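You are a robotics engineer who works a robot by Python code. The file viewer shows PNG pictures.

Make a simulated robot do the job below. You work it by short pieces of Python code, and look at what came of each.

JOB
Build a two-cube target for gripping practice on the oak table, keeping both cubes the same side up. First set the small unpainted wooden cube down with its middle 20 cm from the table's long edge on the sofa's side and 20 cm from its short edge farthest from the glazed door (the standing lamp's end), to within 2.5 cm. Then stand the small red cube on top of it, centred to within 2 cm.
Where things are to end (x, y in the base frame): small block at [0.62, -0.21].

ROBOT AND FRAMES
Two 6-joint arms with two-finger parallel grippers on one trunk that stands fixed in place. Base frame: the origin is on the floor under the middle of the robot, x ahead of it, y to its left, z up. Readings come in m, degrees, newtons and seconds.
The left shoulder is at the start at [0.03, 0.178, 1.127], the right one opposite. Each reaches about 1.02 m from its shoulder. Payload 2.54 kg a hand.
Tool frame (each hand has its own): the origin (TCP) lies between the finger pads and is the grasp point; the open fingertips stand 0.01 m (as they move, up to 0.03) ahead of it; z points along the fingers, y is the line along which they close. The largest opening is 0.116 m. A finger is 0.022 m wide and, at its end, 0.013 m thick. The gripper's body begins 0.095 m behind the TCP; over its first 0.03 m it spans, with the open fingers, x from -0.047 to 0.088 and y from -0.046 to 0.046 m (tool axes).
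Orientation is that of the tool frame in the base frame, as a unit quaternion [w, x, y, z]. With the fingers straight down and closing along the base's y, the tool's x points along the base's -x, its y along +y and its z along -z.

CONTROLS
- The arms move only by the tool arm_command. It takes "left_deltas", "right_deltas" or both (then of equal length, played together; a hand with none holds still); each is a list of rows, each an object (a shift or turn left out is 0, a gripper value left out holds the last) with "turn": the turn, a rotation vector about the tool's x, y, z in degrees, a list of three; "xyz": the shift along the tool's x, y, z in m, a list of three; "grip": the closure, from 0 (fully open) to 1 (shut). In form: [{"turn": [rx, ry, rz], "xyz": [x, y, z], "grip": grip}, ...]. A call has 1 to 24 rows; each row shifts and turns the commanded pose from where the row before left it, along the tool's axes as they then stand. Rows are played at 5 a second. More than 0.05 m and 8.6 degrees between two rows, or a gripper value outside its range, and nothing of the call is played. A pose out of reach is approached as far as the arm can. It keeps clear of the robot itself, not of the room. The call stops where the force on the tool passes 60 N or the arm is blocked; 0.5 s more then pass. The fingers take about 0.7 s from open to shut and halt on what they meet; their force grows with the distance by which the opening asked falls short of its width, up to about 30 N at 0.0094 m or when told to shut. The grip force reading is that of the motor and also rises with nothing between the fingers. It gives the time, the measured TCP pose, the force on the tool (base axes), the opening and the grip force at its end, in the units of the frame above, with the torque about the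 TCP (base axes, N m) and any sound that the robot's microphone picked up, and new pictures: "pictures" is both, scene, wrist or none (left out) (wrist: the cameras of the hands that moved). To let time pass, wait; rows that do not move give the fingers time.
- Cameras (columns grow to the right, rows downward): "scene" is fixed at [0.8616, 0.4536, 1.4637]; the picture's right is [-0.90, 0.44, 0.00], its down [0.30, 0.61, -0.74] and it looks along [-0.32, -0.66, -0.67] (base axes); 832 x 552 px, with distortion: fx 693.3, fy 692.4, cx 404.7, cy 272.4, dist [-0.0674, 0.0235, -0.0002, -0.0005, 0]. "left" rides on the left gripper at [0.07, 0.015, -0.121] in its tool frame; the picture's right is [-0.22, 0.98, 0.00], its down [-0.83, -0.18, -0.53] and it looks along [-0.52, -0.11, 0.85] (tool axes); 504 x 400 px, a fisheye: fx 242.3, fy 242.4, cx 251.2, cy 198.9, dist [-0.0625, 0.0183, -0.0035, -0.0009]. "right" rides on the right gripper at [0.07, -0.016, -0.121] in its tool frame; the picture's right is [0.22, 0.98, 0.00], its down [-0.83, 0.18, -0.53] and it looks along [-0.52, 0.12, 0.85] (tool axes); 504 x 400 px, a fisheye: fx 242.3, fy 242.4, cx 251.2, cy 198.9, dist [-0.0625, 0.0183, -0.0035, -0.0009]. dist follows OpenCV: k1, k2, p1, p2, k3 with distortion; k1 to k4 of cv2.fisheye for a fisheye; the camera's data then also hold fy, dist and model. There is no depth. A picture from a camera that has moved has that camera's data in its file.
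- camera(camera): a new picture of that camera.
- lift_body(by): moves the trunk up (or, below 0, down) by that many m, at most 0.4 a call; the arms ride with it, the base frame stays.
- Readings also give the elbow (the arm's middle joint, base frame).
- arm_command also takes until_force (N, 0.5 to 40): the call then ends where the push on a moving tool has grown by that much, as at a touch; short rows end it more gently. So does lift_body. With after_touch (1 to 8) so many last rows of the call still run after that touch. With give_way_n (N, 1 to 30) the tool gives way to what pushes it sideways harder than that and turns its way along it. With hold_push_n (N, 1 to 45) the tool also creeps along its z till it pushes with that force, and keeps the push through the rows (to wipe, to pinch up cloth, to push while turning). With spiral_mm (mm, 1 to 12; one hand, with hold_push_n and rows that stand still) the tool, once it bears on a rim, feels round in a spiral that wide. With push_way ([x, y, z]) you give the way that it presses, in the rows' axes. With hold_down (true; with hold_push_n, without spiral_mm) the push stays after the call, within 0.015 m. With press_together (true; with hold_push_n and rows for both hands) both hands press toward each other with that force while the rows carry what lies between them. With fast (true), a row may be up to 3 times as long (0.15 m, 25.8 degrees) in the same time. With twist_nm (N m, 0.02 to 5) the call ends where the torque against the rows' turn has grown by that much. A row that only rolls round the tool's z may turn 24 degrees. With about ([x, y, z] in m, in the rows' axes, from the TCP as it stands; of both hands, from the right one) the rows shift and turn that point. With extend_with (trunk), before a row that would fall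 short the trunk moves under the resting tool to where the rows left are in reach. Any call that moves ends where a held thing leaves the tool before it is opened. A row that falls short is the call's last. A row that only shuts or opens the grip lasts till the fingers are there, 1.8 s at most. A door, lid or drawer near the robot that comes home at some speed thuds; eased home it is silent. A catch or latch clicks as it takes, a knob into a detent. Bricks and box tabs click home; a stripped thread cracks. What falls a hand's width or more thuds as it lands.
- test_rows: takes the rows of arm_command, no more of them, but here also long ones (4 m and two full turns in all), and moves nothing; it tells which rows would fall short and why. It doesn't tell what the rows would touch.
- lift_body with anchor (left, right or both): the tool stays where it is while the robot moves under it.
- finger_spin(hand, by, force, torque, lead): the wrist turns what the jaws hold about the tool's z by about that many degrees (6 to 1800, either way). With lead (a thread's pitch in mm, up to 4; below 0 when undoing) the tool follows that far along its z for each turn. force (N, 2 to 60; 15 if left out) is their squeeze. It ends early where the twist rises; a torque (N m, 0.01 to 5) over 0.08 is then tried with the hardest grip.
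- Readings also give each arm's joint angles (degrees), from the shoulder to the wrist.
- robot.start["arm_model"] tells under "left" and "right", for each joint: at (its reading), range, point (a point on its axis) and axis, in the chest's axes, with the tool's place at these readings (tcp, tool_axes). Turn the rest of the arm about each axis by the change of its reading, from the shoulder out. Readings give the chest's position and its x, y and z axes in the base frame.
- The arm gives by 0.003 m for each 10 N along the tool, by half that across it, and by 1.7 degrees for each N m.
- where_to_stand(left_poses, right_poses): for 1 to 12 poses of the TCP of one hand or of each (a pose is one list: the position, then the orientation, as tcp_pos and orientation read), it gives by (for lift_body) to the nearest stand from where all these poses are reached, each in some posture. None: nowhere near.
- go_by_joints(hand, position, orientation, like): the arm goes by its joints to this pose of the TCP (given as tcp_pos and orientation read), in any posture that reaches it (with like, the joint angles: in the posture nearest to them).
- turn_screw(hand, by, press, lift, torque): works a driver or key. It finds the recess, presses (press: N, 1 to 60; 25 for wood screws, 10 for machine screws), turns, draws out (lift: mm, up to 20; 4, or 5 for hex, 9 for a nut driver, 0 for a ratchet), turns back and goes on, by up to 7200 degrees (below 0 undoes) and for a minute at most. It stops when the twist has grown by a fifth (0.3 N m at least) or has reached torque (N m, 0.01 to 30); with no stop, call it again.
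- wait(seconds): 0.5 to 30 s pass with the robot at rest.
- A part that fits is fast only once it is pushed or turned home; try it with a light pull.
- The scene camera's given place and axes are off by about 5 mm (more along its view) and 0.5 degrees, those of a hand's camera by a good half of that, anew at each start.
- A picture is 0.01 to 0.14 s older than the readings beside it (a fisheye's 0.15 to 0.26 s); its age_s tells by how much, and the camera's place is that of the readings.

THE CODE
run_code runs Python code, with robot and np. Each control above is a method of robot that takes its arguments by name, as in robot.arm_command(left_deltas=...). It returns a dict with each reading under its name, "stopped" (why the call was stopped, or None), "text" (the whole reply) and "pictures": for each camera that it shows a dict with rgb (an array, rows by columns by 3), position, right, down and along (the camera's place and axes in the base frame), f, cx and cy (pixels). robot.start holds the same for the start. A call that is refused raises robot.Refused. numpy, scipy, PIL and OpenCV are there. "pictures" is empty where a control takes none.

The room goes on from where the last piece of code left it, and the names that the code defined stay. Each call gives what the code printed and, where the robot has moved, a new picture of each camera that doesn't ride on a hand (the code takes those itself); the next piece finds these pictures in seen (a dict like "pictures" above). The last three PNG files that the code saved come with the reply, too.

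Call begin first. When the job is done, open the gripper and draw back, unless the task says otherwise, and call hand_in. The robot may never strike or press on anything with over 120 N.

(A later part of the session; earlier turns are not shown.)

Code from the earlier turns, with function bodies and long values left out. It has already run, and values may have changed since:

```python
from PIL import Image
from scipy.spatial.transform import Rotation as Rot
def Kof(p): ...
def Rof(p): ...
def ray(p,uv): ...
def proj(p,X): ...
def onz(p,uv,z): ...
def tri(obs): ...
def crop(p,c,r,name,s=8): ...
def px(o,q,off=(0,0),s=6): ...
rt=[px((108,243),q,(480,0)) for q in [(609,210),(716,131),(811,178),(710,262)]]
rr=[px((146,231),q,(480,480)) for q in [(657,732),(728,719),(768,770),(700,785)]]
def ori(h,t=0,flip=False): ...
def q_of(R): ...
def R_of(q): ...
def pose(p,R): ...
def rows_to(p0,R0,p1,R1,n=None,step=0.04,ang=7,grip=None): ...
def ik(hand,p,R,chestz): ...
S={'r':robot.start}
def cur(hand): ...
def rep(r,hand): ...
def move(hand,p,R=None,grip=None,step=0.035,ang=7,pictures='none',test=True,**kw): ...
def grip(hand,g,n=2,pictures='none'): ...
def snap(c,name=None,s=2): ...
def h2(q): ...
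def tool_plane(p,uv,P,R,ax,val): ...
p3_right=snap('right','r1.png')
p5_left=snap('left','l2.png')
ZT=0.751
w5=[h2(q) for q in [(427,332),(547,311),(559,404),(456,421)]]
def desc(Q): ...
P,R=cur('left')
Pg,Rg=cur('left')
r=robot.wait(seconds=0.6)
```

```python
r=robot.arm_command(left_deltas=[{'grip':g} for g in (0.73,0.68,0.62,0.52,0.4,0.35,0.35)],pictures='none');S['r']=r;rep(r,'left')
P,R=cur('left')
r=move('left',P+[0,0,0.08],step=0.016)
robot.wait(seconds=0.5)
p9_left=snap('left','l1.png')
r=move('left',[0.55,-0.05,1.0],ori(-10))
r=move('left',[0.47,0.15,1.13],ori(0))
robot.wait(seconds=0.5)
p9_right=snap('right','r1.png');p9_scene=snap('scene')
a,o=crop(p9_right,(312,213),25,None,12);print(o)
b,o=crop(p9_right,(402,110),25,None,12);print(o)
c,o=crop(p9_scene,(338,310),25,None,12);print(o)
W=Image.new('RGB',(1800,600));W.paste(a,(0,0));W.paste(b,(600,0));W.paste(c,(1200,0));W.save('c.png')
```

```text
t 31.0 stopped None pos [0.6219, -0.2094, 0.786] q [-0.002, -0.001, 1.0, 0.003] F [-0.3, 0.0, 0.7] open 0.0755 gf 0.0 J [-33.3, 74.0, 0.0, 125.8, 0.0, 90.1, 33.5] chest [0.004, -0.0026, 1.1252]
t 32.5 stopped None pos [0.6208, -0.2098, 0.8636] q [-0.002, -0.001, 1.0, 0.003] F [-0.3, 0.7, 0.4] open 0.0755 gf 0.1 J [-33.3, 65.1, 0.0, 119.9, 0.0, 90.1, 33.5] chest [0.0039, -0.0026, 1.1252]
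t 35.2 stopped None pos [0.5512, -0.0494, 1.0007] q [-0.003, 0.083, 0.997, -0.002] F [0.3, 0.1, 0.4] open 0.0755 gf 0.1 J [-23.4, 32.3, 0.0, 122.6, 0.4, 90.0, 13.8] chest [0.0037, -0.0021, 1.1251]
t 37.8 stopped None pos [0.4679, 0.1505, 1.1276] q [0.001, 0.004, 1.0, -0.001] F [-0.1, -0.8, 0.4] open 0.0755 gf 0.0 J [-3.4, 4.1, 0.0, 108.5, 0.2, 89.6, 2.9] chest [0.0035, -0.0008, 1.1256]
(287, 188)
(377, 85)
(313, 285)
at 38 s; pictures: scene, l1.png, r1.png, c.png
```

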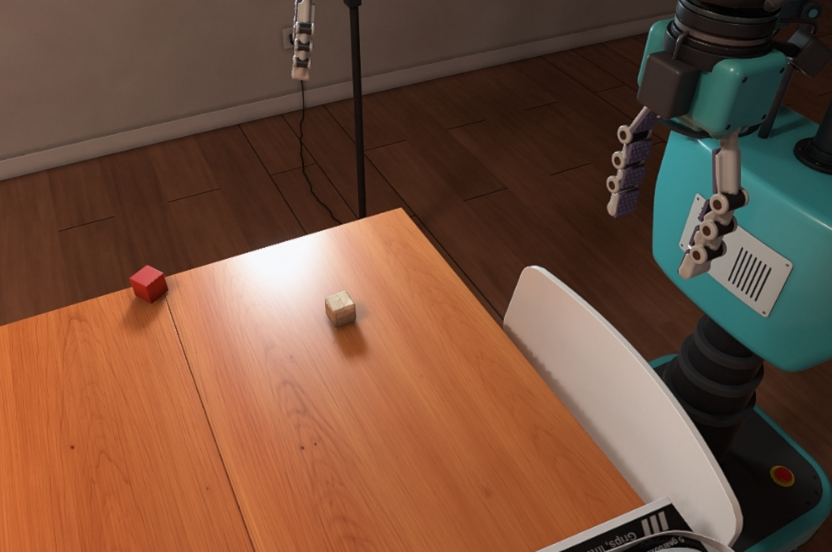

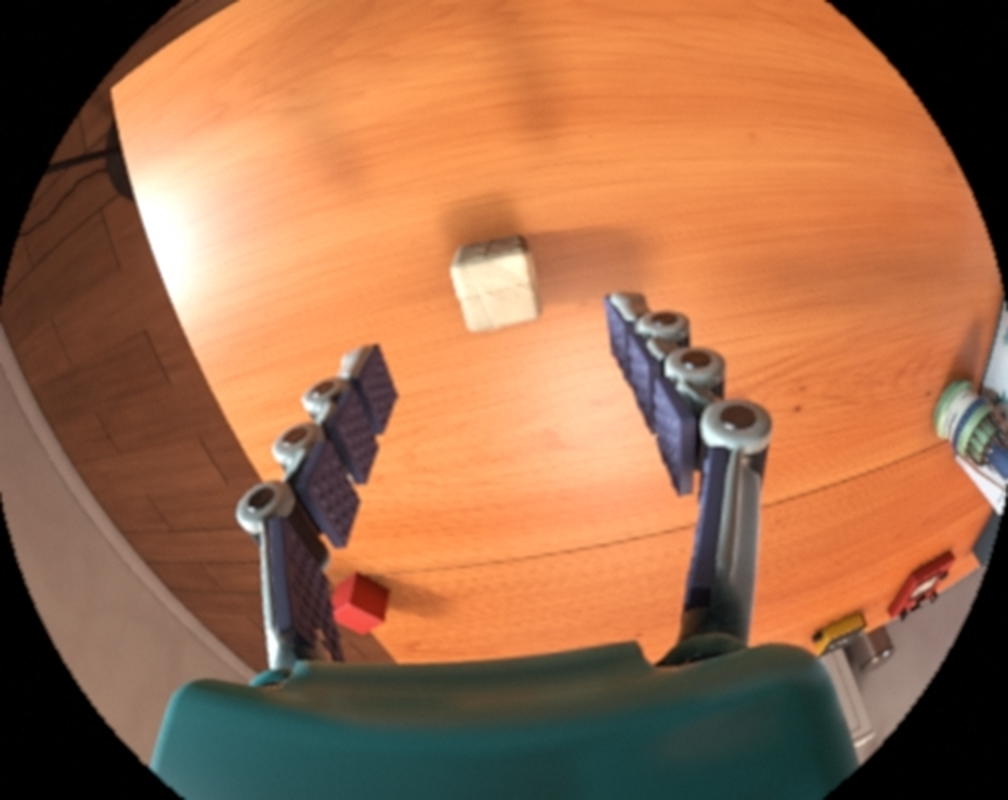

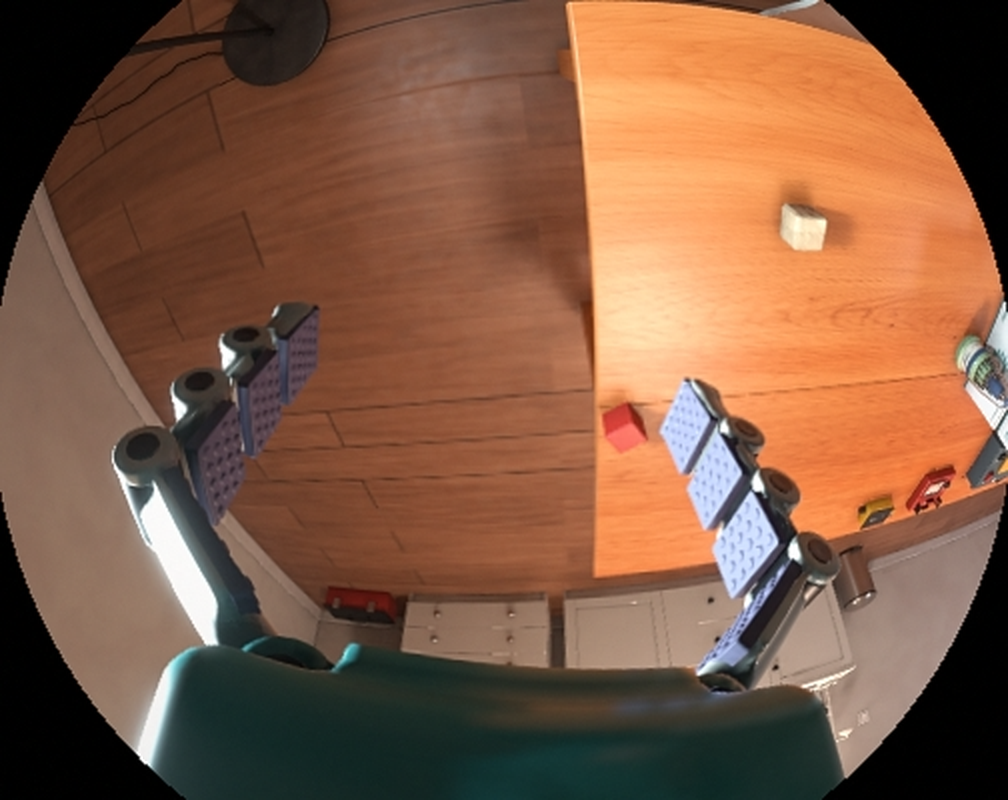

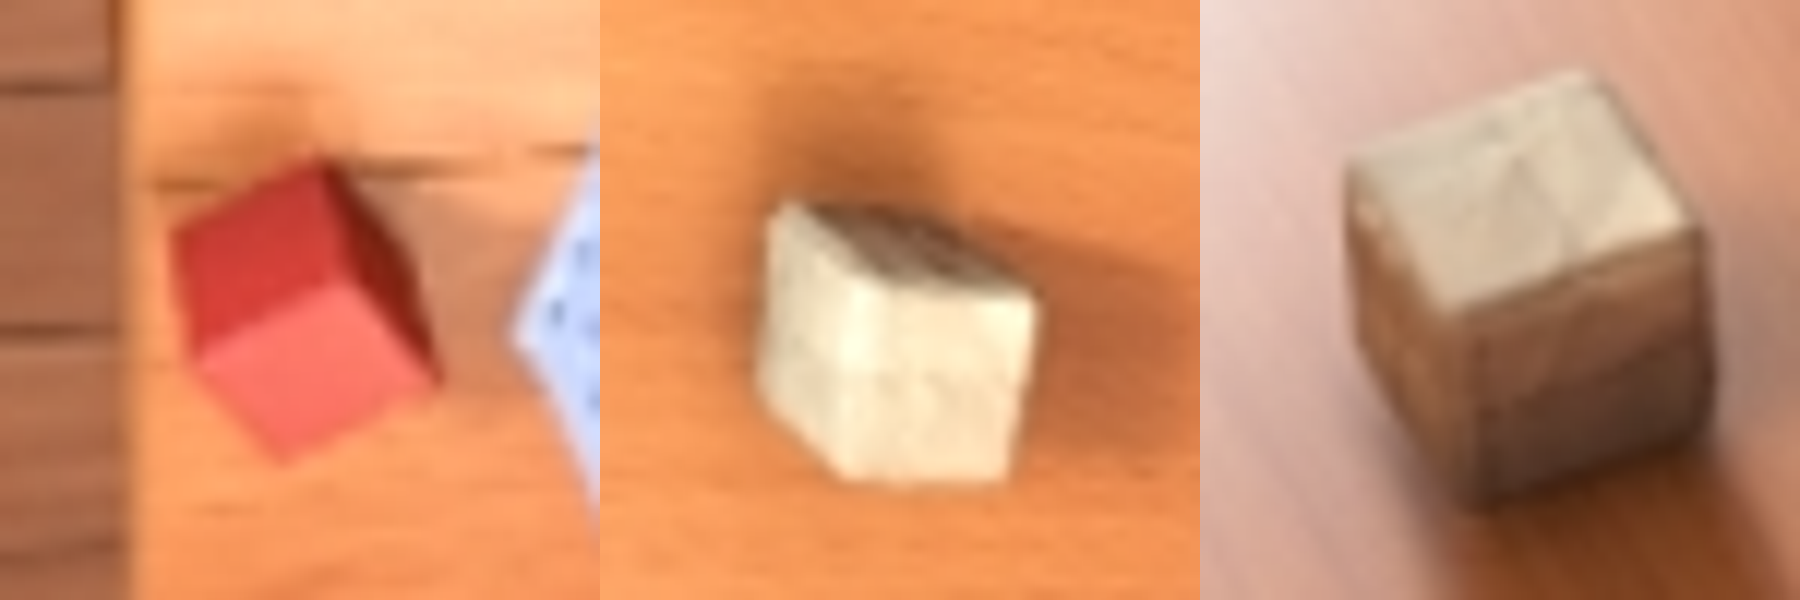

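```python
w9=[h2(q) for q in [(450,266),(531,251),(539,317),(469,333)]]
print('wood L',desc(onz(p9_left,w9,0.784)))
w9r=[px((377,85),q,(600,0),12) for q in [(865,278),(1037,293),(1008,482),(845,480)]]
print('wood R',desc(onz(p9_right,w9r,0.784)))
print('corner L',onz(p9_left,[h2(q) for q in [(111,90),(175,310),(235,3)]],ZT))
r9=[px((287,188),q,(0,0),12) for q in [(193,360),(335,280),(443,385),(288,468)]]
print('red R',desc(onz(p9_right,r9,0.785)), desc(onz(p0_right,rr,0.785)))
print('red bottom',onz(p9_right,[px((287,188),q,(0,0),12) for q in [(170,237),(318,152)]],ZT),onz(p9_right,r9[:2],0.785))
w9s=[px((313,285),q,(1200,0),12) for q in [(1345,160),(1580,68),(1700,222),(1455,318)]]
print('wood S',desc(onz(p9_scene,w9s,0.784)))
RC=np.array([0.851,-0.383,0.768])
for cz in [1.125,1.05,1.025,1.0,0.975]:
    for t in [25,30,35,40,45,50]:
        R=ori(-57,t);print(cz,t,ik('right',RC-0.014*R.as_matrix()[:,2],R,cz))
for t in [30,35,40,45,50]:
    R=ori(-57,t);p=RC-0.014*R.as_matrix()[:,2]
    print(t,robot.where_to_stand(right_poses=[pose(p,R)])['text'],robot.test_rows(right_deltas=rows_to(*cur('right'),p,R,n=10))['text'])
```

```text
wood L (array([ 0.62  , -0.2118,  0.784 ]), [(0.0355, 88.6), (0.0313, -4.3), (0.0328, -88.1), (0.0332, -179.3)])
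wood R (array([ 0.6184, -0.2107,  0.784 ]), [(0.0331, 89.5), (0.032, 0.2), (0.0319, -88.5), (0.0331, -177.8)])
corner L [[ 0.4266 -0.4125  0.751 ]
 [ 0.5871 -0.4125  0.751 ]
 [ 0.4257 -0.311   0.751 ]]
red R (array([ 0.8531, -0.3826,  0.785 ]), [(0.0305, 124.3), (0.037, 36.4), (0.0342, -56.2), (0.0367, -149.4)]) (array([ 0.8518, -0.383 ,  0.785 ]), [(0.0347, 121.6), (0.0334, 31.7), (0.0351, -54.7), (0.0357, -148.9)])
red bottom [[ 0.8485 -0.4055  0.751 ]
 [ 0.83   -0.3778  0.751 ]] [[ 0.8463 -0.4053  0.785 ]
 [ 0.8292 -0.3801  0.785 ]]
wood S (array([ 0.6416, -0.2032,  0.784 ]), [(0.0306, -175.7), (0.0301, 95.0), (0.0313, 3.7), (0.0297, -86.3)])
1.125 25 None
1.125 30 (array([ -7.3,  92.2, 111.7,  19.6]), array([ 0.78 , -0.274,  0.992]))
1.125 35 (array([ -6.2,  89.7, 117. ,  27.3]), array([ 0.77 , -0.258,  0.98 ]))
1.125 40 (array([ -5.1,  88.7, 121. ,  32.4]), array([ 0.76 , -0.243,  0.966]))
1.125 45 (array([ -4. ,  88.6, 124.3,  35.7]), array([ 0.751, -0.229,  0.951]))
1.125 50 (array([ -3.1,  89.2, 127.1,  37.9]), array([ 0.743, -0.217,  0.934]))
1.05 25 (array([ -8.4,  85.4, 103.6,  18.2]), array([ 0.791, -0.291,  1.003]))
1.05 30 (array([ -7.3,  81.5, 109.9,  28.4]), array([ 0.78 , -0.274,  0.992]))
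1.05 35 (array([ -6.2,  79.5, 114.6,  35.1]), array([ 0.77 , -0.258,  0.98 ]))
1.05 40 (array([ -5.1,  78.4, 118.5,  40.1]), array([ 0.76 , -0.243,  0.966]))
1.05 45 (array([ -4. ,  78.2, 122. ,  43.8]), array([ 0.751, -0.229,  0.951]))
1.05 50 (array([ -3.1,  78.5, 125. ,  46.5]), array([ 0.743, -0.217,  0.934]))
1.025 25 (array([ -8.4,  82.6, 102.2,  19.6]), array([ 0.791, -0.291,  1.003]))
1.025 30 (array([ -7.3,  78.8, 108.4,  29.6]), array([ 0.78 , -0.274,  0.992]))
1.025 35 (array([ -6.2,  76.7, 113.1,  36.4]), array([ 0.77 , -0.258,  0.98 ]))
1.025 40 (array([ -5.1,  75.5, 117. ,  41.5]), array([ 0.76 , -0.243,  0.966]))
1.025 45 (array([ -4. ,  75.2, 120.5,  45.3]), array([ 0.751, -0.229,  0.951]))
1.025 50 (array([ -3.1,  75.4, 123.7,  48.2]), array([ 0.743, -0.217,  0.934]))
1.0 25 (array([ -8.4,  80.3, 100.3,  20. ]), array([ 0.791, -0.291,  1.003]))
1.0 30 (array([ -7.3,  76.3, 106.5,  30.1]), array([ 0.78 , -0.274,  0.992]))
1.0 35 (array([ -6.2,  74.1, 111.2,  37.1]), array([ 0.77 , -0.258,  0.98 ]))
1.0 40 (array([ -5.1,  72.9, 115.2,  42.3]), array([ 0.76 , -0.243,  0.966]))
1.0 45 (array([ -4. ,  72.4, 118.8,  46.4]), array([ 0.751, -0.229,  0.951]))
1.0 50 (array([ -3.1,  72.5, 122. ,  49.5]), array([ 0.743, -0.217,  0.934]))
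0.975 25 (array([-8.4, 78.4, 97.9, 19.5]), array([ 0.791, -0.291,  1.003]))
0.975 30 (array([ -7.3,  74.2, 104.3,  30.1]), array([ 0.78 , -0.274,  0.992]))
0.975 35 (array([ -6.2,  71.8, 109.1,  37.3]), array([ 0.77 , -0.258,  0.98 ]))
0.975 40 (array([ -5.1,  70.4, 113.2,  42.8]), array([ 0.76 , -0.243,  0.966]))
0.975 45 (array([ -4. ,  69.8, 116.9,  47.1]), array([ 0.751, -0.229,  0.951]))
0.975 50 (array([ -3.1,  69.8, 120.2,  50.4]), array([ 0.743, -0.217,  0.934]))
30 by: None right hand would fall short: row 10 (row 10: joint 2 at its end (1 is at the shoulder); short by 0.023 m and 2.0 degrees; the last pose is in reach with the trunk moved by -0.05 m; with extend_with the robot looks for a place from which the rows are in reach)
35 by: None right hand would fall short: row 10 (row 10: joint 2 at its end (1 is at the shoulder); short by 0.018 m and 2.0 degrees; the last pose is in reach with the trunk moved by -0.05 m; with extend_with the robot looks for a place from which the rows are in reach)
40 by: -0.1 right hand would fall short: row 10 (row 10: joint 2 at its end (1 is at the shoulder); short by 0.017 m and 2.0 degrees; the last pose is in reach with the trunk moved by -0.05 m; with extend_with the robot looks for a place from which the rows are in reach)
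45 by: -0.1 right hand would fall short: row 10 (row 10: joint 2 at its end (1 is at the shoulder); short by 0.017 m and 2.0 degrees; the last pose is in reach with the trunk moved by -0.15 m; with extend_with the robot looks for a place from which the rows are in reach)
50 by: -0.1 right hand would fall short: row 10 (row 10: joint 2 at its end (1 is at the shoulder); short by 0.019 m and 3.0 degrees; the last pose is in reach with the trunk moved by -0.1 m; with extend_with the robot looks for a place from which the rows are in reach)
at 38 s; pictures: scene
```

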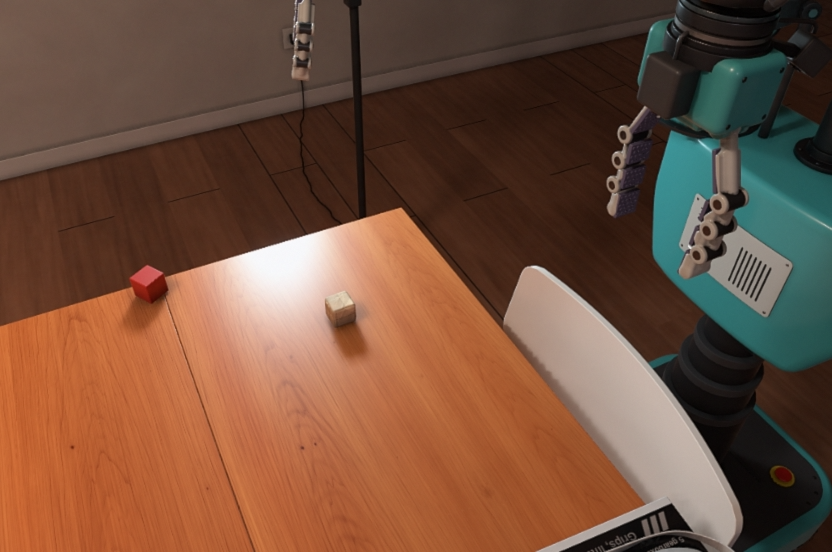

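```python
r=robot.lift_body(by=-0.1);S['r']=r;rep(r,'right');rep(r,'left')
RG=ori(-57,37)
r=move('right',[0.72,-0.39,0.93],ori(-42,28),grip=0.35)
r=move('right',[0.832,-0.353,0.86],RG,step=0.025)
robot.wait(seconds=0.5)
p10_right=snap('right','r1.png')
```

```text
t 40.2 stopped None pos [0.5583, -0.4685, 0.9342] q [0.083, 0.173, 0.981, -0.012] F [-1.0, 0.1, 0.1] open 0.1158 gf 0.2 J [29.6, 29.4, 0.0, 118.8, 1.9, 80.3, -9.8] chest [0.0031, -0.0002, 1.0264]
t 40.2 stopped None pos [0.4675, 0.1499, 1.029] q [0.001, 0.004, 1.0, -0.001] F [0.6, -0.5, 1.1] open 0.0755 gf 0.0 J [-3.3, 4.1, 0.0, 108.6, 0.2, 89.6, 2.9] chest [0.0031, -0.0002, 1.0264]
t 42.0 stopped None pos [0.7205, -0.3887, 0.9309] q [0.227, 0.348, 0.905, -0.087] F [0.0, -0.8, 0.0] open 0.0761 gf 0.0 J [12.6, 39.6, 0.0, 117.3, -14.8, 65.6, 32.7] chest [0.0033, 0.0, 1.0263]
t 43.8 stopped None pos [0.8313, -0.3551, 0.8591] q [0.278, 0.453, 0.833, -0.152] F [0.5, -0.7, -0.6] open 0.0761 gf 0.1 J [4.2, 64.2, 0.0, 112.2, -31.1, 68.6, 58.9] chest [0.0031, 0.0008, 1.0275]
at 44 s; pictures: scene, r1.png
```

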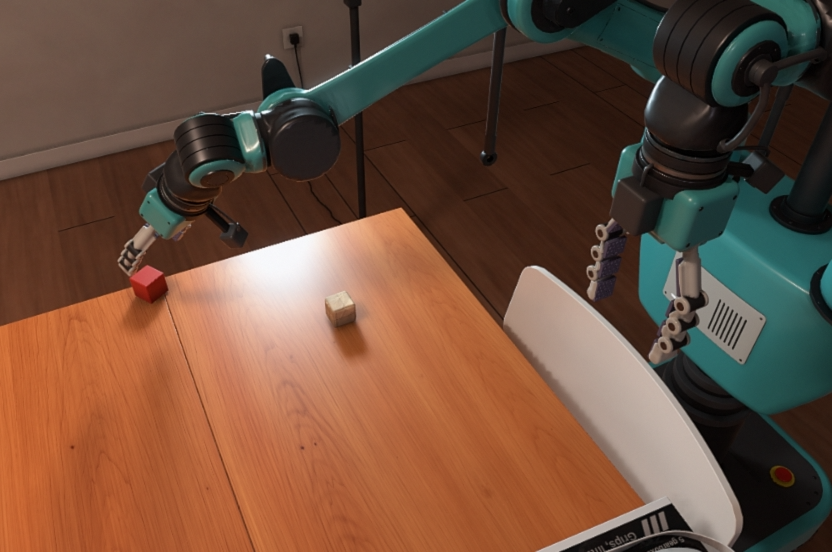

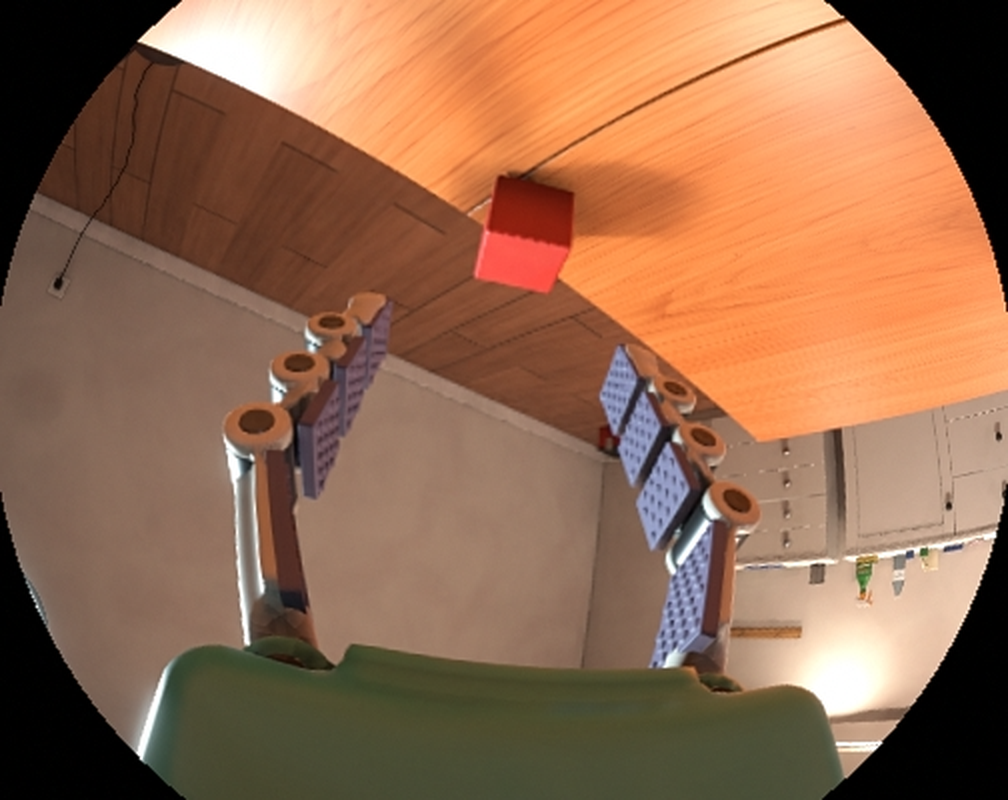

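```python
r10=[h2(q) for q in [(483,229),(571,248),(550,293),(473,276)]]
for z in [0.782,0.785,0.788]: print(desc(onz(p10_right,r10,z)))
print('bottom',onz(p10_right,[h2((498,175)),h2((574,193))],ZT),onz(p10_right,r10[:2],0.785))
for i in range(4): print(tri([(p10_right,r10[i]),(p9_right,r9[[1,2,3,0][i]]),(p0_right,rr[[1,2,3,0][i]])]))
P,R=cur('right')
for q in [(393,300),(620,345)]: print(q,tool_plane(p10_right,h2(q),P,R,0,0.011))
print('edge',onz(p10_right,[h2(q) for q in [(140,43),(400,174),(620,322),(757,441)]],ZT))
im,o=crop(p10_right,(262,117),40,'c.png',10);print(o)
```

```text
(array([ 0.8581, -0.3847,  0.782 ]), [(0.037, 33.6), (0.036, -56.4), (0.0372, -148.1), (0.035, 123.3)])
(array([ 0.8556, -0.3817,  0.785 ]), [(0.0361, 33.6), (0.0352, -56.4), (0.0363, -148.1), (0.0341, 123.3)])
(array([ 0.8531, -0.3787,  0.788 ]), [(0.0353, 33.6), (0.0343, -56.4), (0.0355, -148.1), (0.0333, 123.3)])
bottom [[ 0.8321 -0.3766  0.751 ]
 [ 0.8615 -0.3578  0.751 ]] [[ 0.831  -0.3772  0.785 ]
 [ 0.8611 -0.3573  0.785 ]]
(array([ 0.8321, -0.3789,  0.7823]), [array([ 0.2, -0.9]), array([0.3, 0. ]), array([-0.5,  0.1])])
(array([ 0.8616, -0.3588,  0.7825]), [array([-0.8, -1.3]), array([-0.5,  0.1]), array([0.4, 0.5])])
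(array([ 0.8802, -0.3874,  0.7835]), [array([-0.8, -1.2]), array([-0.5,  0.2]), array([0.4, 0.4])])
(array([ 0.8489, -0.4061,  0.7837]), [array([-0.8, -1.4]), array([-0.4,  0.4]), array([0.4, 0.3])])
(393, 300) [ 0.011  -0.0366  0.0255]
(620, 345) [0.011  0.0411 0.0264]
edge [[ 0.6492 -0.4095  0.751 ]
 [ 0.8004 -0.4091  0.751 ]
 [ 0.9647 -0.4062  0.751 ]
 [ 1.2444 -0.408   0.751 ]]
(222, 77)
at 44 s; pictures: c.png
```

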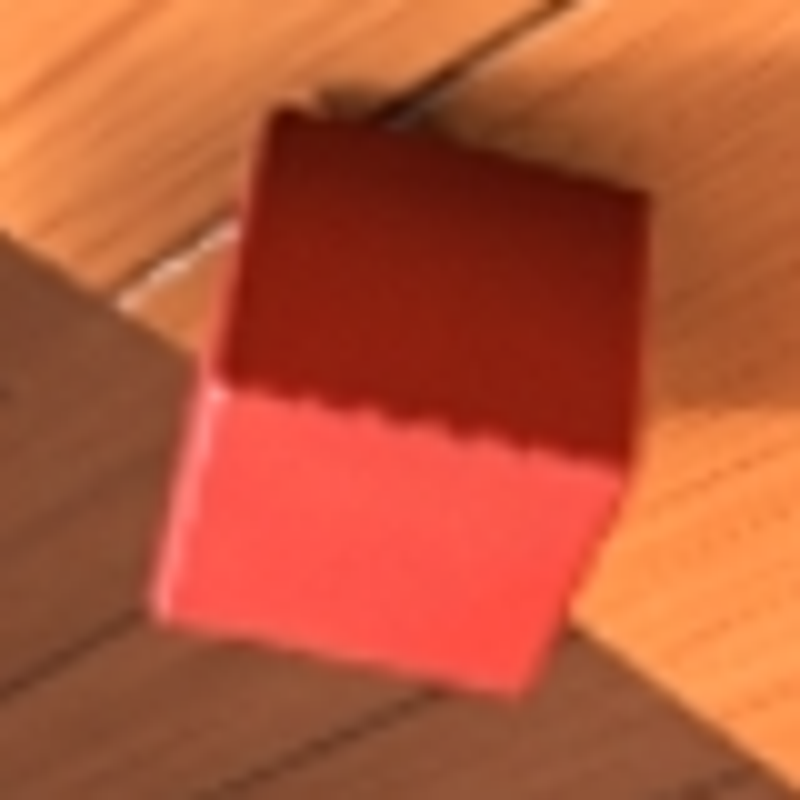

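```python
PG=np.array([0.8483,-0.3742,0.786])
r=move('right',PG+[0,0,0.035],RG,step=0.015)
r=move('right',PG+[0,0,0.008],RG,step=0.005,until_force=4)
if not r['stopped']:
    r=move('right',PG,RG,step=0.002,until_force=3)
r=robot.wait(seconds=0.5);S['r']=r;rep(r,'right')
p11_right=snap('right','r1.png');p11_scene=snap('scene')
im,o=crop(p11_scene,(170,260),70,'c.png',7);print(o)
```

```text
t 45.7 stopped None pos [0.8486, -0.372, 0.821] q [0.278, 0.453, 0.833, -0.152] F [0.3, 0.8, 0.5] open 0.0761 gf 0.0 J [5.5, 71.3, 0.0, 111.8, -30.6, 67.9, 57.7] chest [0.0034, 0.0008, 1.0275]
t 47.4 stopped None pos [0.8486, -0.3749, 0.793] q [0.278, 0.453, 0.833, -0.152] F [0.5, 0.5, 0.2] open 0.0761 gf 0.1 J [5.6, 74.0, 0.0, 113.8, -30.6, 67.8, 57.6] chest [0.0035, 0.0007, 1.0275]
t 48.6 stopped None pos [0.8487, -0.3748, 0.7865] q [0.278, 0.449, 0.836, -0.151] F [0.1, 0.2, 0.4] open 0.0761 gf 0.1 J [5.7, 74.5, 0.0, 114.6, -30.4, 67.6, 57.0] chest [0.0035, 0.0007, 1.0275]
t 49.1 stopped None pos [0.8487, -0.3747, 0.7864] q [0.278, 0.449, 0.836, -0.151] F [0.1, 0.4, 0.3] open 0.0761 gf 0.0 J [5.7, 74.5, 0.0, 114.6, -30.4, 67.6, 57.0] chest [0.0035, 0.0007, 1.0275]
(100, 190)
at 49 s; pictures: scene, r1.png, c.png
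```

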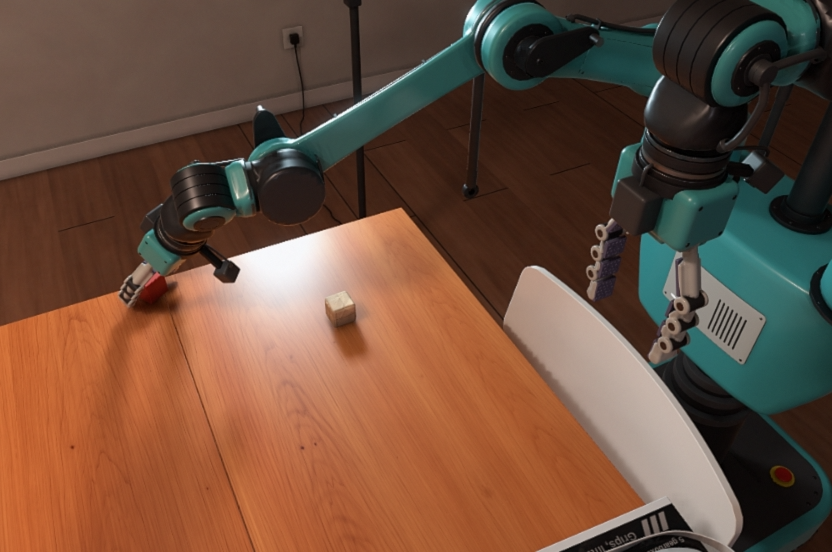

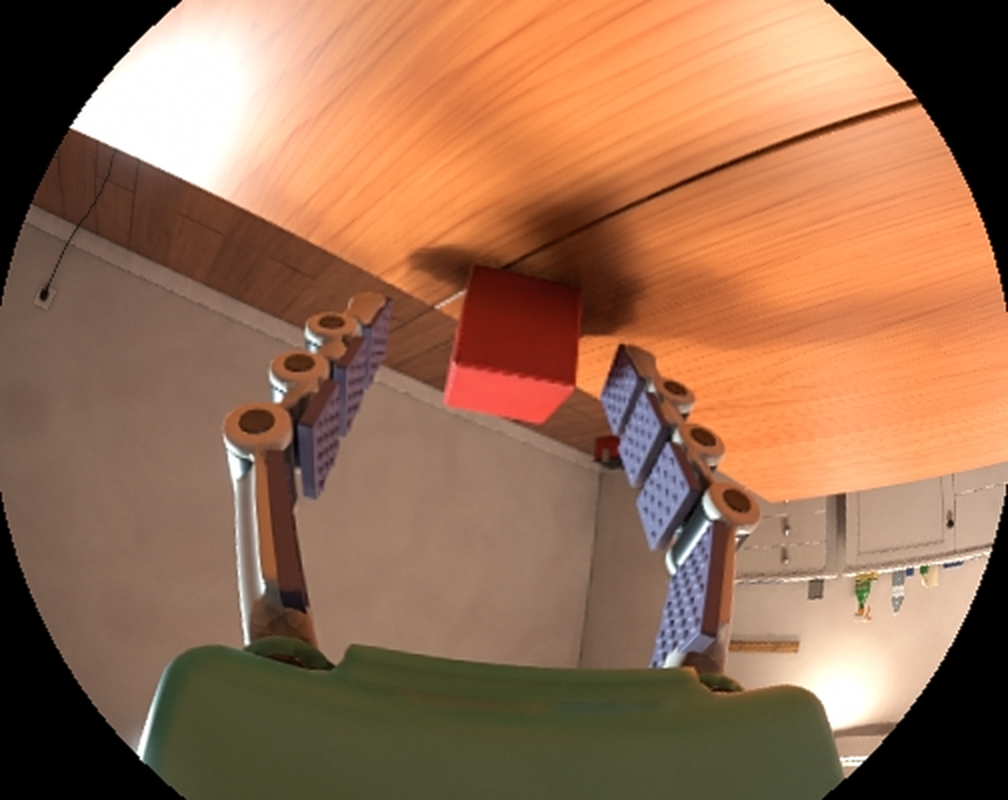

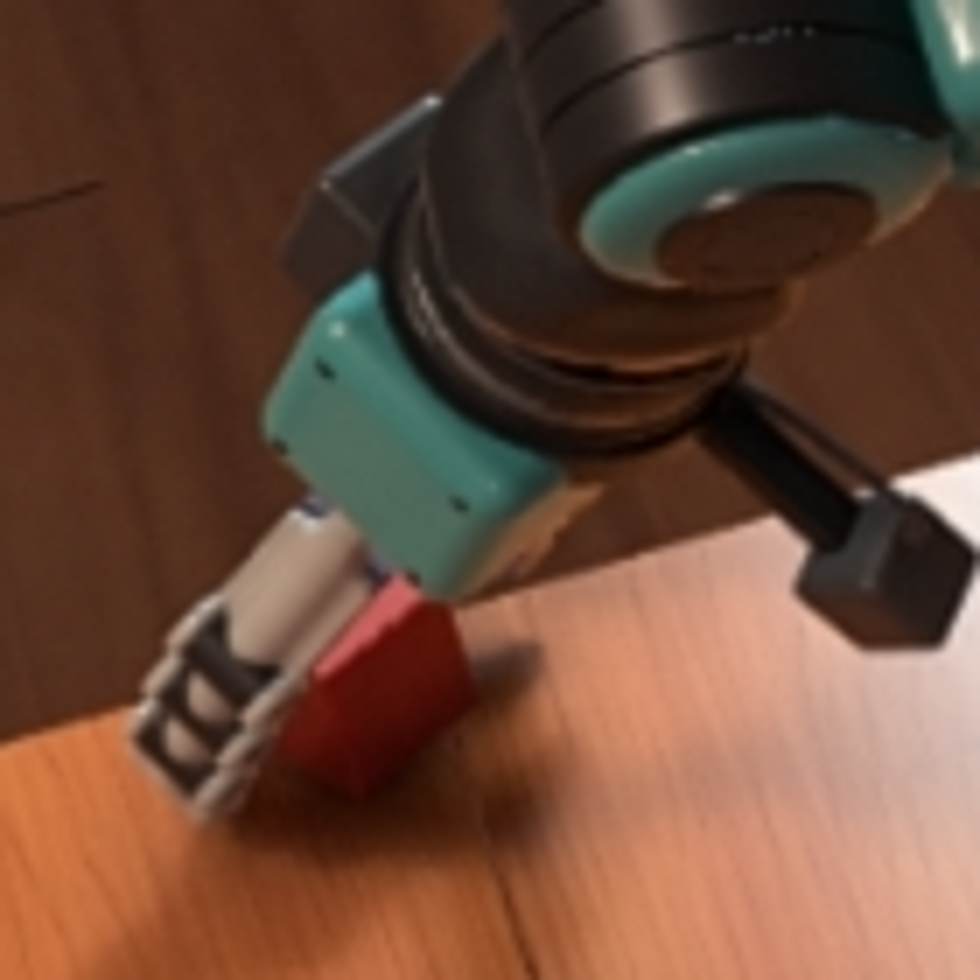

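```python
P,R=cur('right')
r11=[h2(q) for q in [(452,364),(575,386),(542,424),(444,404)]]
Q=onz(p11_right,r11,0.785);print(desc(Q), R.inv().apply(Q.mean(0)-[0,0,0.017]-P))
r=robot.arm_command(right_deltas=[{'grip':g} for g in (0.45,0.55,0.62,0.66,0.69,0.72,0.76,0.8,0.8,0.8)],pictures='none');S['r']=r;rep(r,'right')
Pg2,Rg2=cur('right')
p12_right=snap('right','r1.png')
if 0.028<r['right_opening']<0.04:
    r=move('right',Pg2+[-0.005,0.005,0.06],Rg2,step=0.012)
    robot.wait(seconds=0.5)
    p13_right=snap('right','r2.png')
```

```text
(array([ 0.8563, -0.3827,  0.785 ]), [(0.0354, 35.7), (0.0374, -56.9), (0.0354, -149.7), (0.0341, 123.1)]) [0.0024 0.002  0.0212]
t 51.4 stopped None pos [0.849, -0.3748, 0.7861] q [0.281, 0.448, 0.835, -0.152] F [0.7, -0.1, -1.0] open 0.0359 gf 29.1 J [5.6, 74.4, 0.0, 114.8, -30.6, 67.5, 57.2] chest [0.0034, 0.0007, 1.0275]
t 53.1 stopped None pos [0.8428, -0.369, 0.8463] q [0.279, 0.449, 0.835, -0.152] F [0.3, -0.5, -0.4] open 0.0359 gf 28.7 J [5.3, 67.4, 0.0, 111.1, -30.6, 67.7, 57.5] chest [0.0034, 0.0008, 1.0275]
at 54 s; pictures: scene, r1.png, r2.png
```

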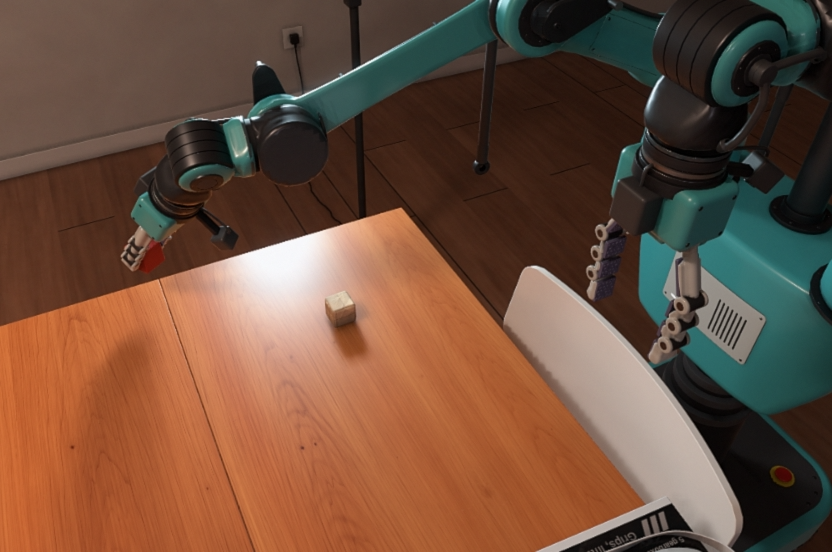

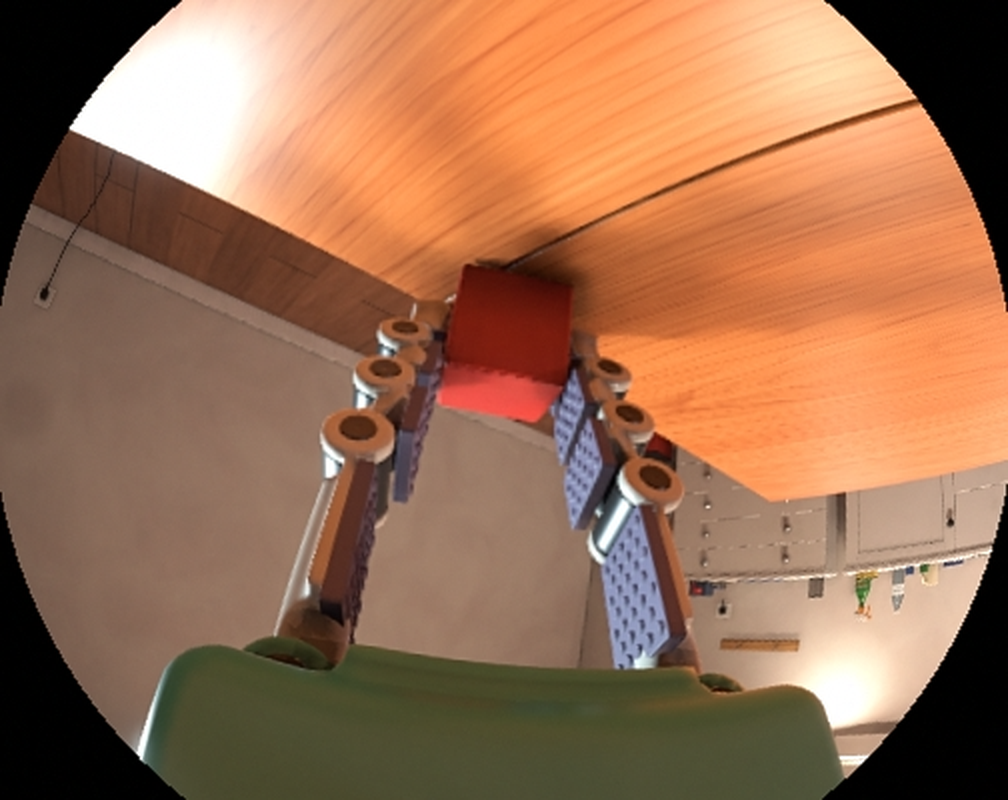

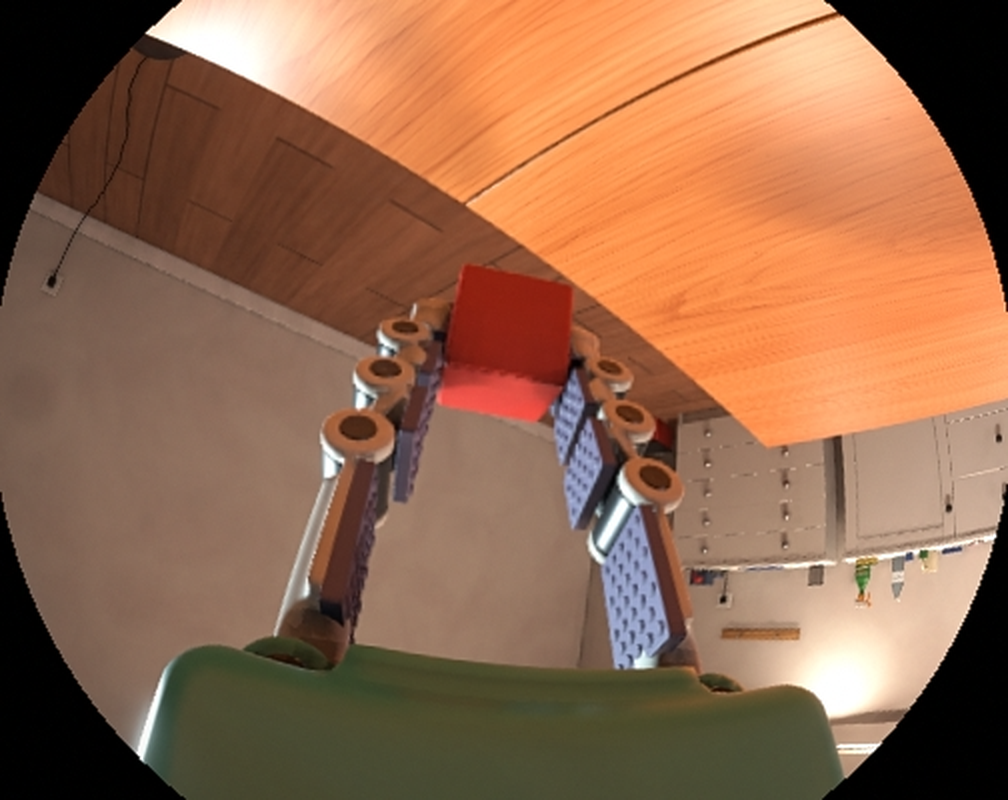

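```python
hd=np.degrees(np.arctan2(*Rg2.as_matrix()[[1,0],1]))-90;print('heading',hd)
RP=Rot.from_euler('z',-hd,degrees=True)*Rg2
print(RP.as_matrix())
r=move('right',[0.75,-0.30,0.88],Rot.from_euler('z',-hd*0.45,degrees=True)*Rg2,step=0.02,ang=4)
r=move('right',[0.6095,-0.211,0.862],RP,step=0.02,ang=4)
r=robot.wait(seconds=0.6);S['r']=r;rep(r,'right')
p14_right=snap('right','r1.png');p14_scene=snap('scene');p14_left=snap('left')
a,o=crop(p14_scene,(340,285),60,None,7);print(o)
u=proj(p14_left,[0.62,-0.21,0.81])[0];b,o=crop(p14_left,u,35,None,12);print(o)
W=Image.new('RGB',(1680,840));W.paste(a,(0,0));W.paste(b,(840,0));W.save('c.png')
```

```text
heading -56.46938417054867
[[-0.7959  0.      0.6055]
 [-0.0012  1.     -0.0016]
 [-0.6055 -0.0021 -0.7959]]
t 55.5 stopped None pos [0.7499, -0.3012, 0.8795] q [0.31, 0.255, 0.912, -0.087] F [0.6, -0.2, -0.9] open 0.0359 gf 29.3 J [4.4, 42.9, 0.0, 129.9, -19.3, 56.9, 32.6] chest [0.0031, 0.0008, 1.0274]
t 57.9 stopped None pos [0.6087, -0.2125, 0.8628] q [0.321, 0.001, 0.947, 0.0] F [-0.1, 0.5, -0.8] open 0.0359 gf 29.2 J [4.5, 27.4, 0.0, 149.4, 3.4, 52.6, -5.6] chest [0.0026, 0.0009, 1.0275]
t 58.5 stopped None pos [0.6087, -0.2127, 0.8629] q [0.321, 0.001, 0.947, 0.001] F [-0.5, -0.2, 0.5] open 0.0359 gf 29.0 J [4.5, 27.4, 0.0, 149.4, 3.4, 52.6, -5.6] chest [0.0023, 0.0002, 1.0268]
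(280, 225)
(70, 195)
at 58 s; pictures: scene, r1.png, c.png
```

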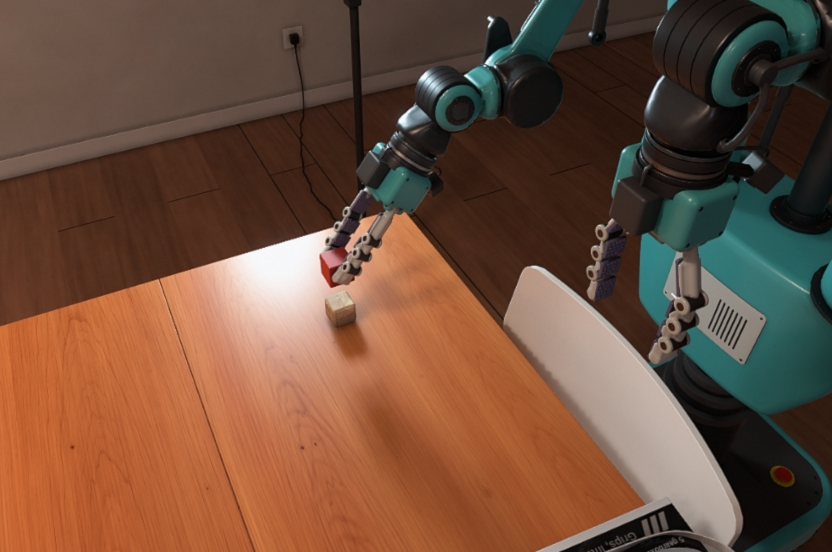

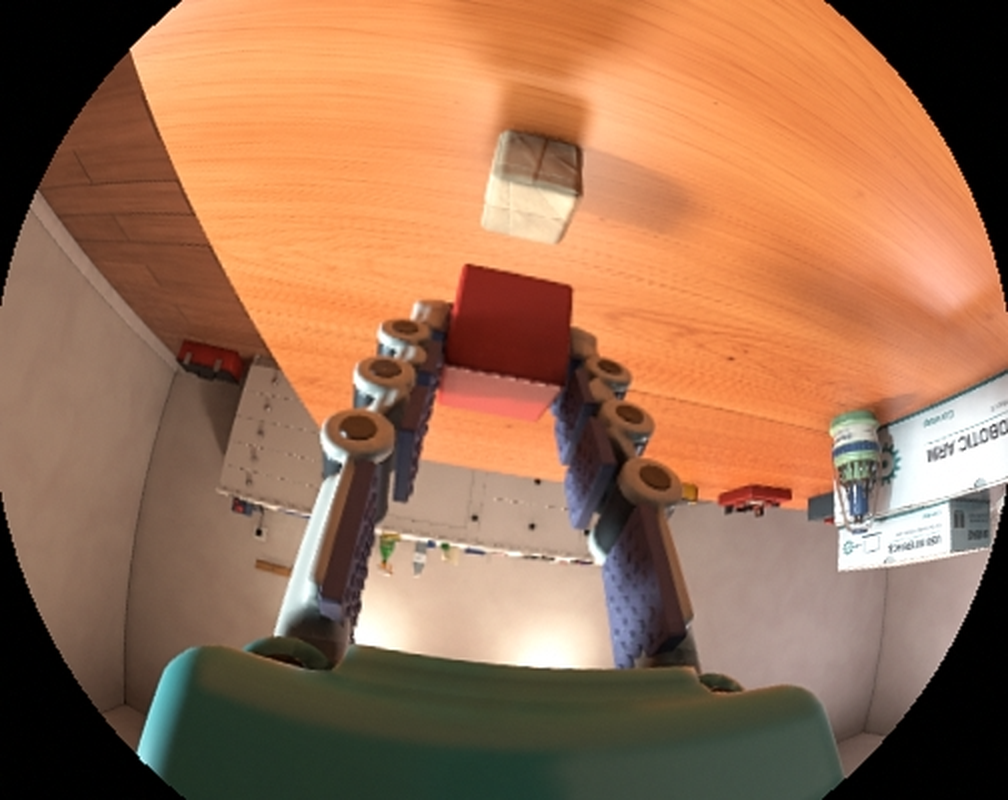

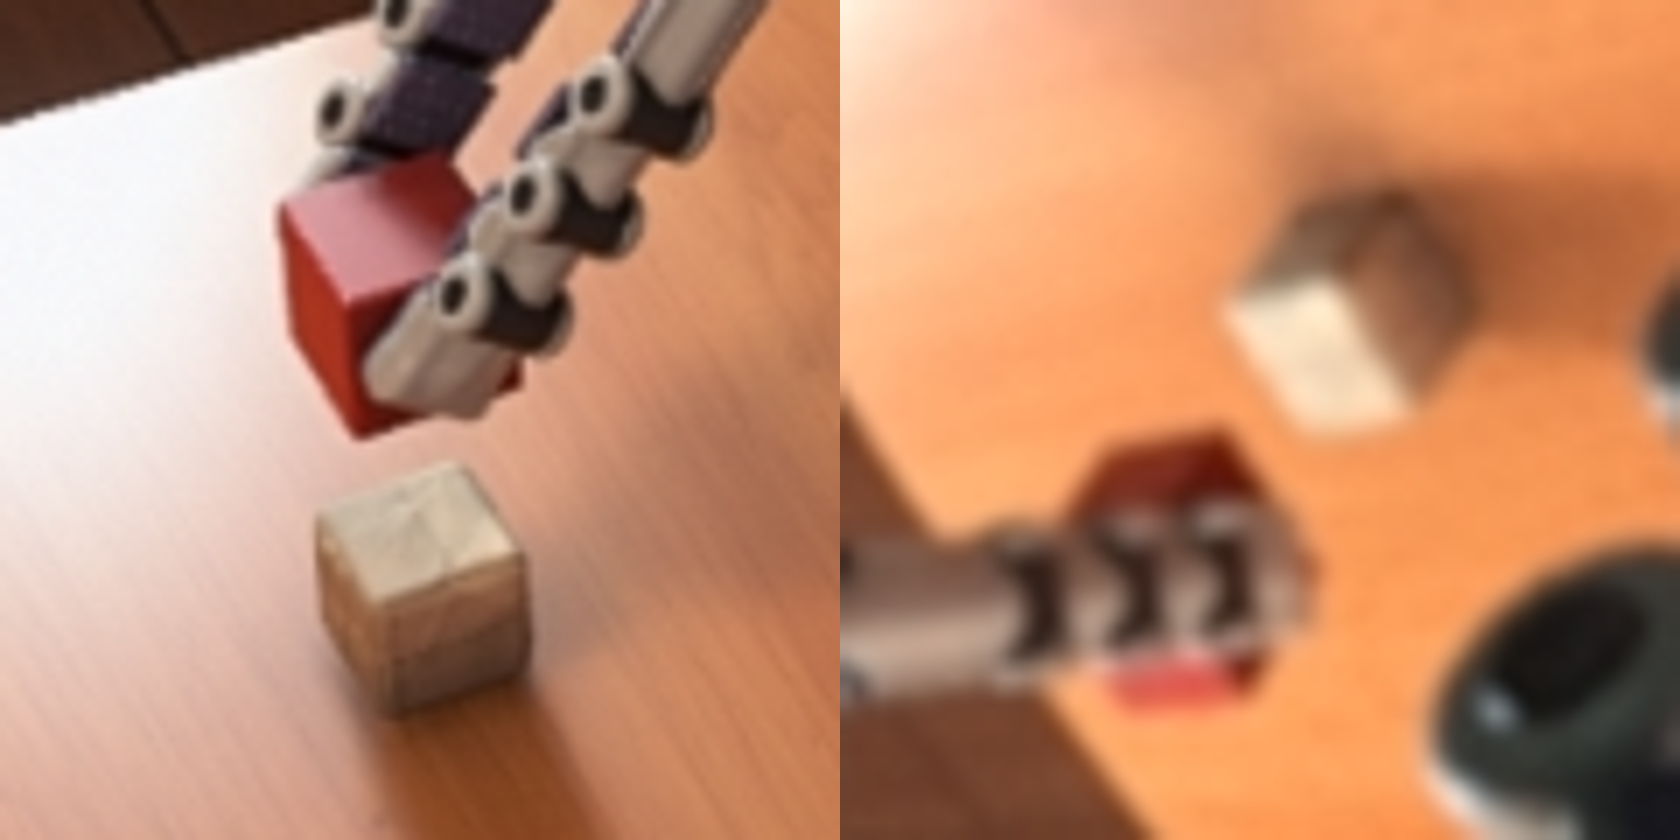

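```python
P,R=cur('right');dz=P[2]-Pg2[2]
wq=[h2(q) for q in [(489,177),(582,195),(559,243),(481,228)]]
print('wood',desc(onz(p14_right,wq,0.784)),onz(p14_right,wq,0.784))
print('red bottom near',onz(p14_right,[h2((466,264)),h2((572,286))],ZT+dz))
print('red top',onz(p14_right,[h2(q) for q in [(445,364),(566,386),(538,421),(439,403)]],0.786+dz))
print('scene red bottom',onz(p14_scene,[px((280,225),q,s=7) for q in [(292,335),(360,441),(524,385)]],ZT+dz))
print('scene wood top',onz(p14_scene,[px((280,225),q,s=7) for q in [(314,515),(380,607),(526,550),(455,459)]],0.784))
print('scene wood bottom',onz(p14_scene,[px((280,225),q,s=7) for q in [(322,620),(393,720),(534,664)]],ZT))
```

```text
wood (array([ 0.6187, -0.2101,  0.784 ]), [(0.0346, 92.8), (0.0308, -1.0), (0.0329, -88.0), (0.0303, -177.8)]) [[ 0.6043 -0.2276  0.784 ]
 [ 0.6026 -0.193   0.784 ]
 [ 0.6334 -0.1935  0.784 ]
 [ 0.6346 -0.2264  0.784 ]]
red bottom near [[ 0.6014 -0.2286  0.8278]
 [ 0.6012 -0.1951  0.8278]]
red top [[ 0.5993 -0.2286  0.8628]
 [ 0.5987 -0.1952  0.8628]
 [ 0.6318 -0.1951  0.8628]
 [ 0.6317 -0.2288  0.8628]]
scene red bottom [[ 0.6573 -0.2221  0.8278]
 [ 0.6565 -0.1884  0.8278]
 [ 0.6223 -0.1891  0.8278]]
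scene wood top [[ 0.6585 -0.2166  0.784 ]
 [ 0.6562 -0.1869  0.784 ]
 [ 0.6243 -0.1889  0.784 ]
 [ 0.627  -0.2192  0.784 ]]
scene wood bottom [[ 0.6583 -0.2197  0.751 ]
 [ 0.6557 -0.1873  0.751 ]
 [ 0.6242 -0.1892  0.751 ]]
at 58 s; pictures: none, as the robot has not moved
```

```python
r=move('right',[0.6102,-0.2107,0.832],RP,step=0.008)
P,R=cur('right')
r=move('right',[0.6102,-0.2107,0.812],RP,step=0.001,until_force=2.5)
r=robot.wait(seconds=0.6);S['r']=r;rep(r,'right')
p15_right=snap('right','r1.png');p15_scene=snap('scene');p15_left=snap('left')
a,o=crop(p15_scene,(340,295),50,None,8);print(o)
u=proj(p15_left,[0.62,-0.21,0.79])[0];b,o=crop(p15_left,u,25,None,16);print(o)
W=Image.new('RGB',(1600,800));W.paste(a,(0,0));W.paste(b,(800,0));W.save('c.png')
```

```text
t 59.7 stopped None pos [0.6108, -0.2098, 0.8316] q [0.316, -0.003, 0.949, 0.0] F [-0.4, 0.3, 1.2] open 0.0359 gf 29.0 J [4.2, 32.8, 0.0, 154.4, 3.3, 53.2, -5.8] chest [0.0025, 0.0002, 1.0268]
t 62.8 stopped stopped in row 13 (right hand): the force on the tool changed by as much as was asked; the commanded pose now lies on the row's line, as far along as the tool got pos [0.6103, -0.2075, 0.8212] q [0.319, 0.0, 0.948, -0.004] F [0.3, -0.2, 0.4] open 0.0359 gf 29.1 J [3.8, 34.6, 0.0, 156.5, 2.4, 52.7, -4.6] chest [0.0024, 0.0002, 1.0267]
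t 63.4 stopped None pos [0.6103, -0.2075, 0.8212] q [0.319, 0.0, 0.948, -0.004] F [-0.1, -0.4, 1.0] open 0.0359 gf 28.9 J [3.8, 34.6, 0.0, 156.4, 2.4, 52.7, -4.6] chest [0.0024, 0.0002, 1.0268]
(290, 245)
(84, 200)
at 63 s; pictures: scene, r1.png, c.png
```

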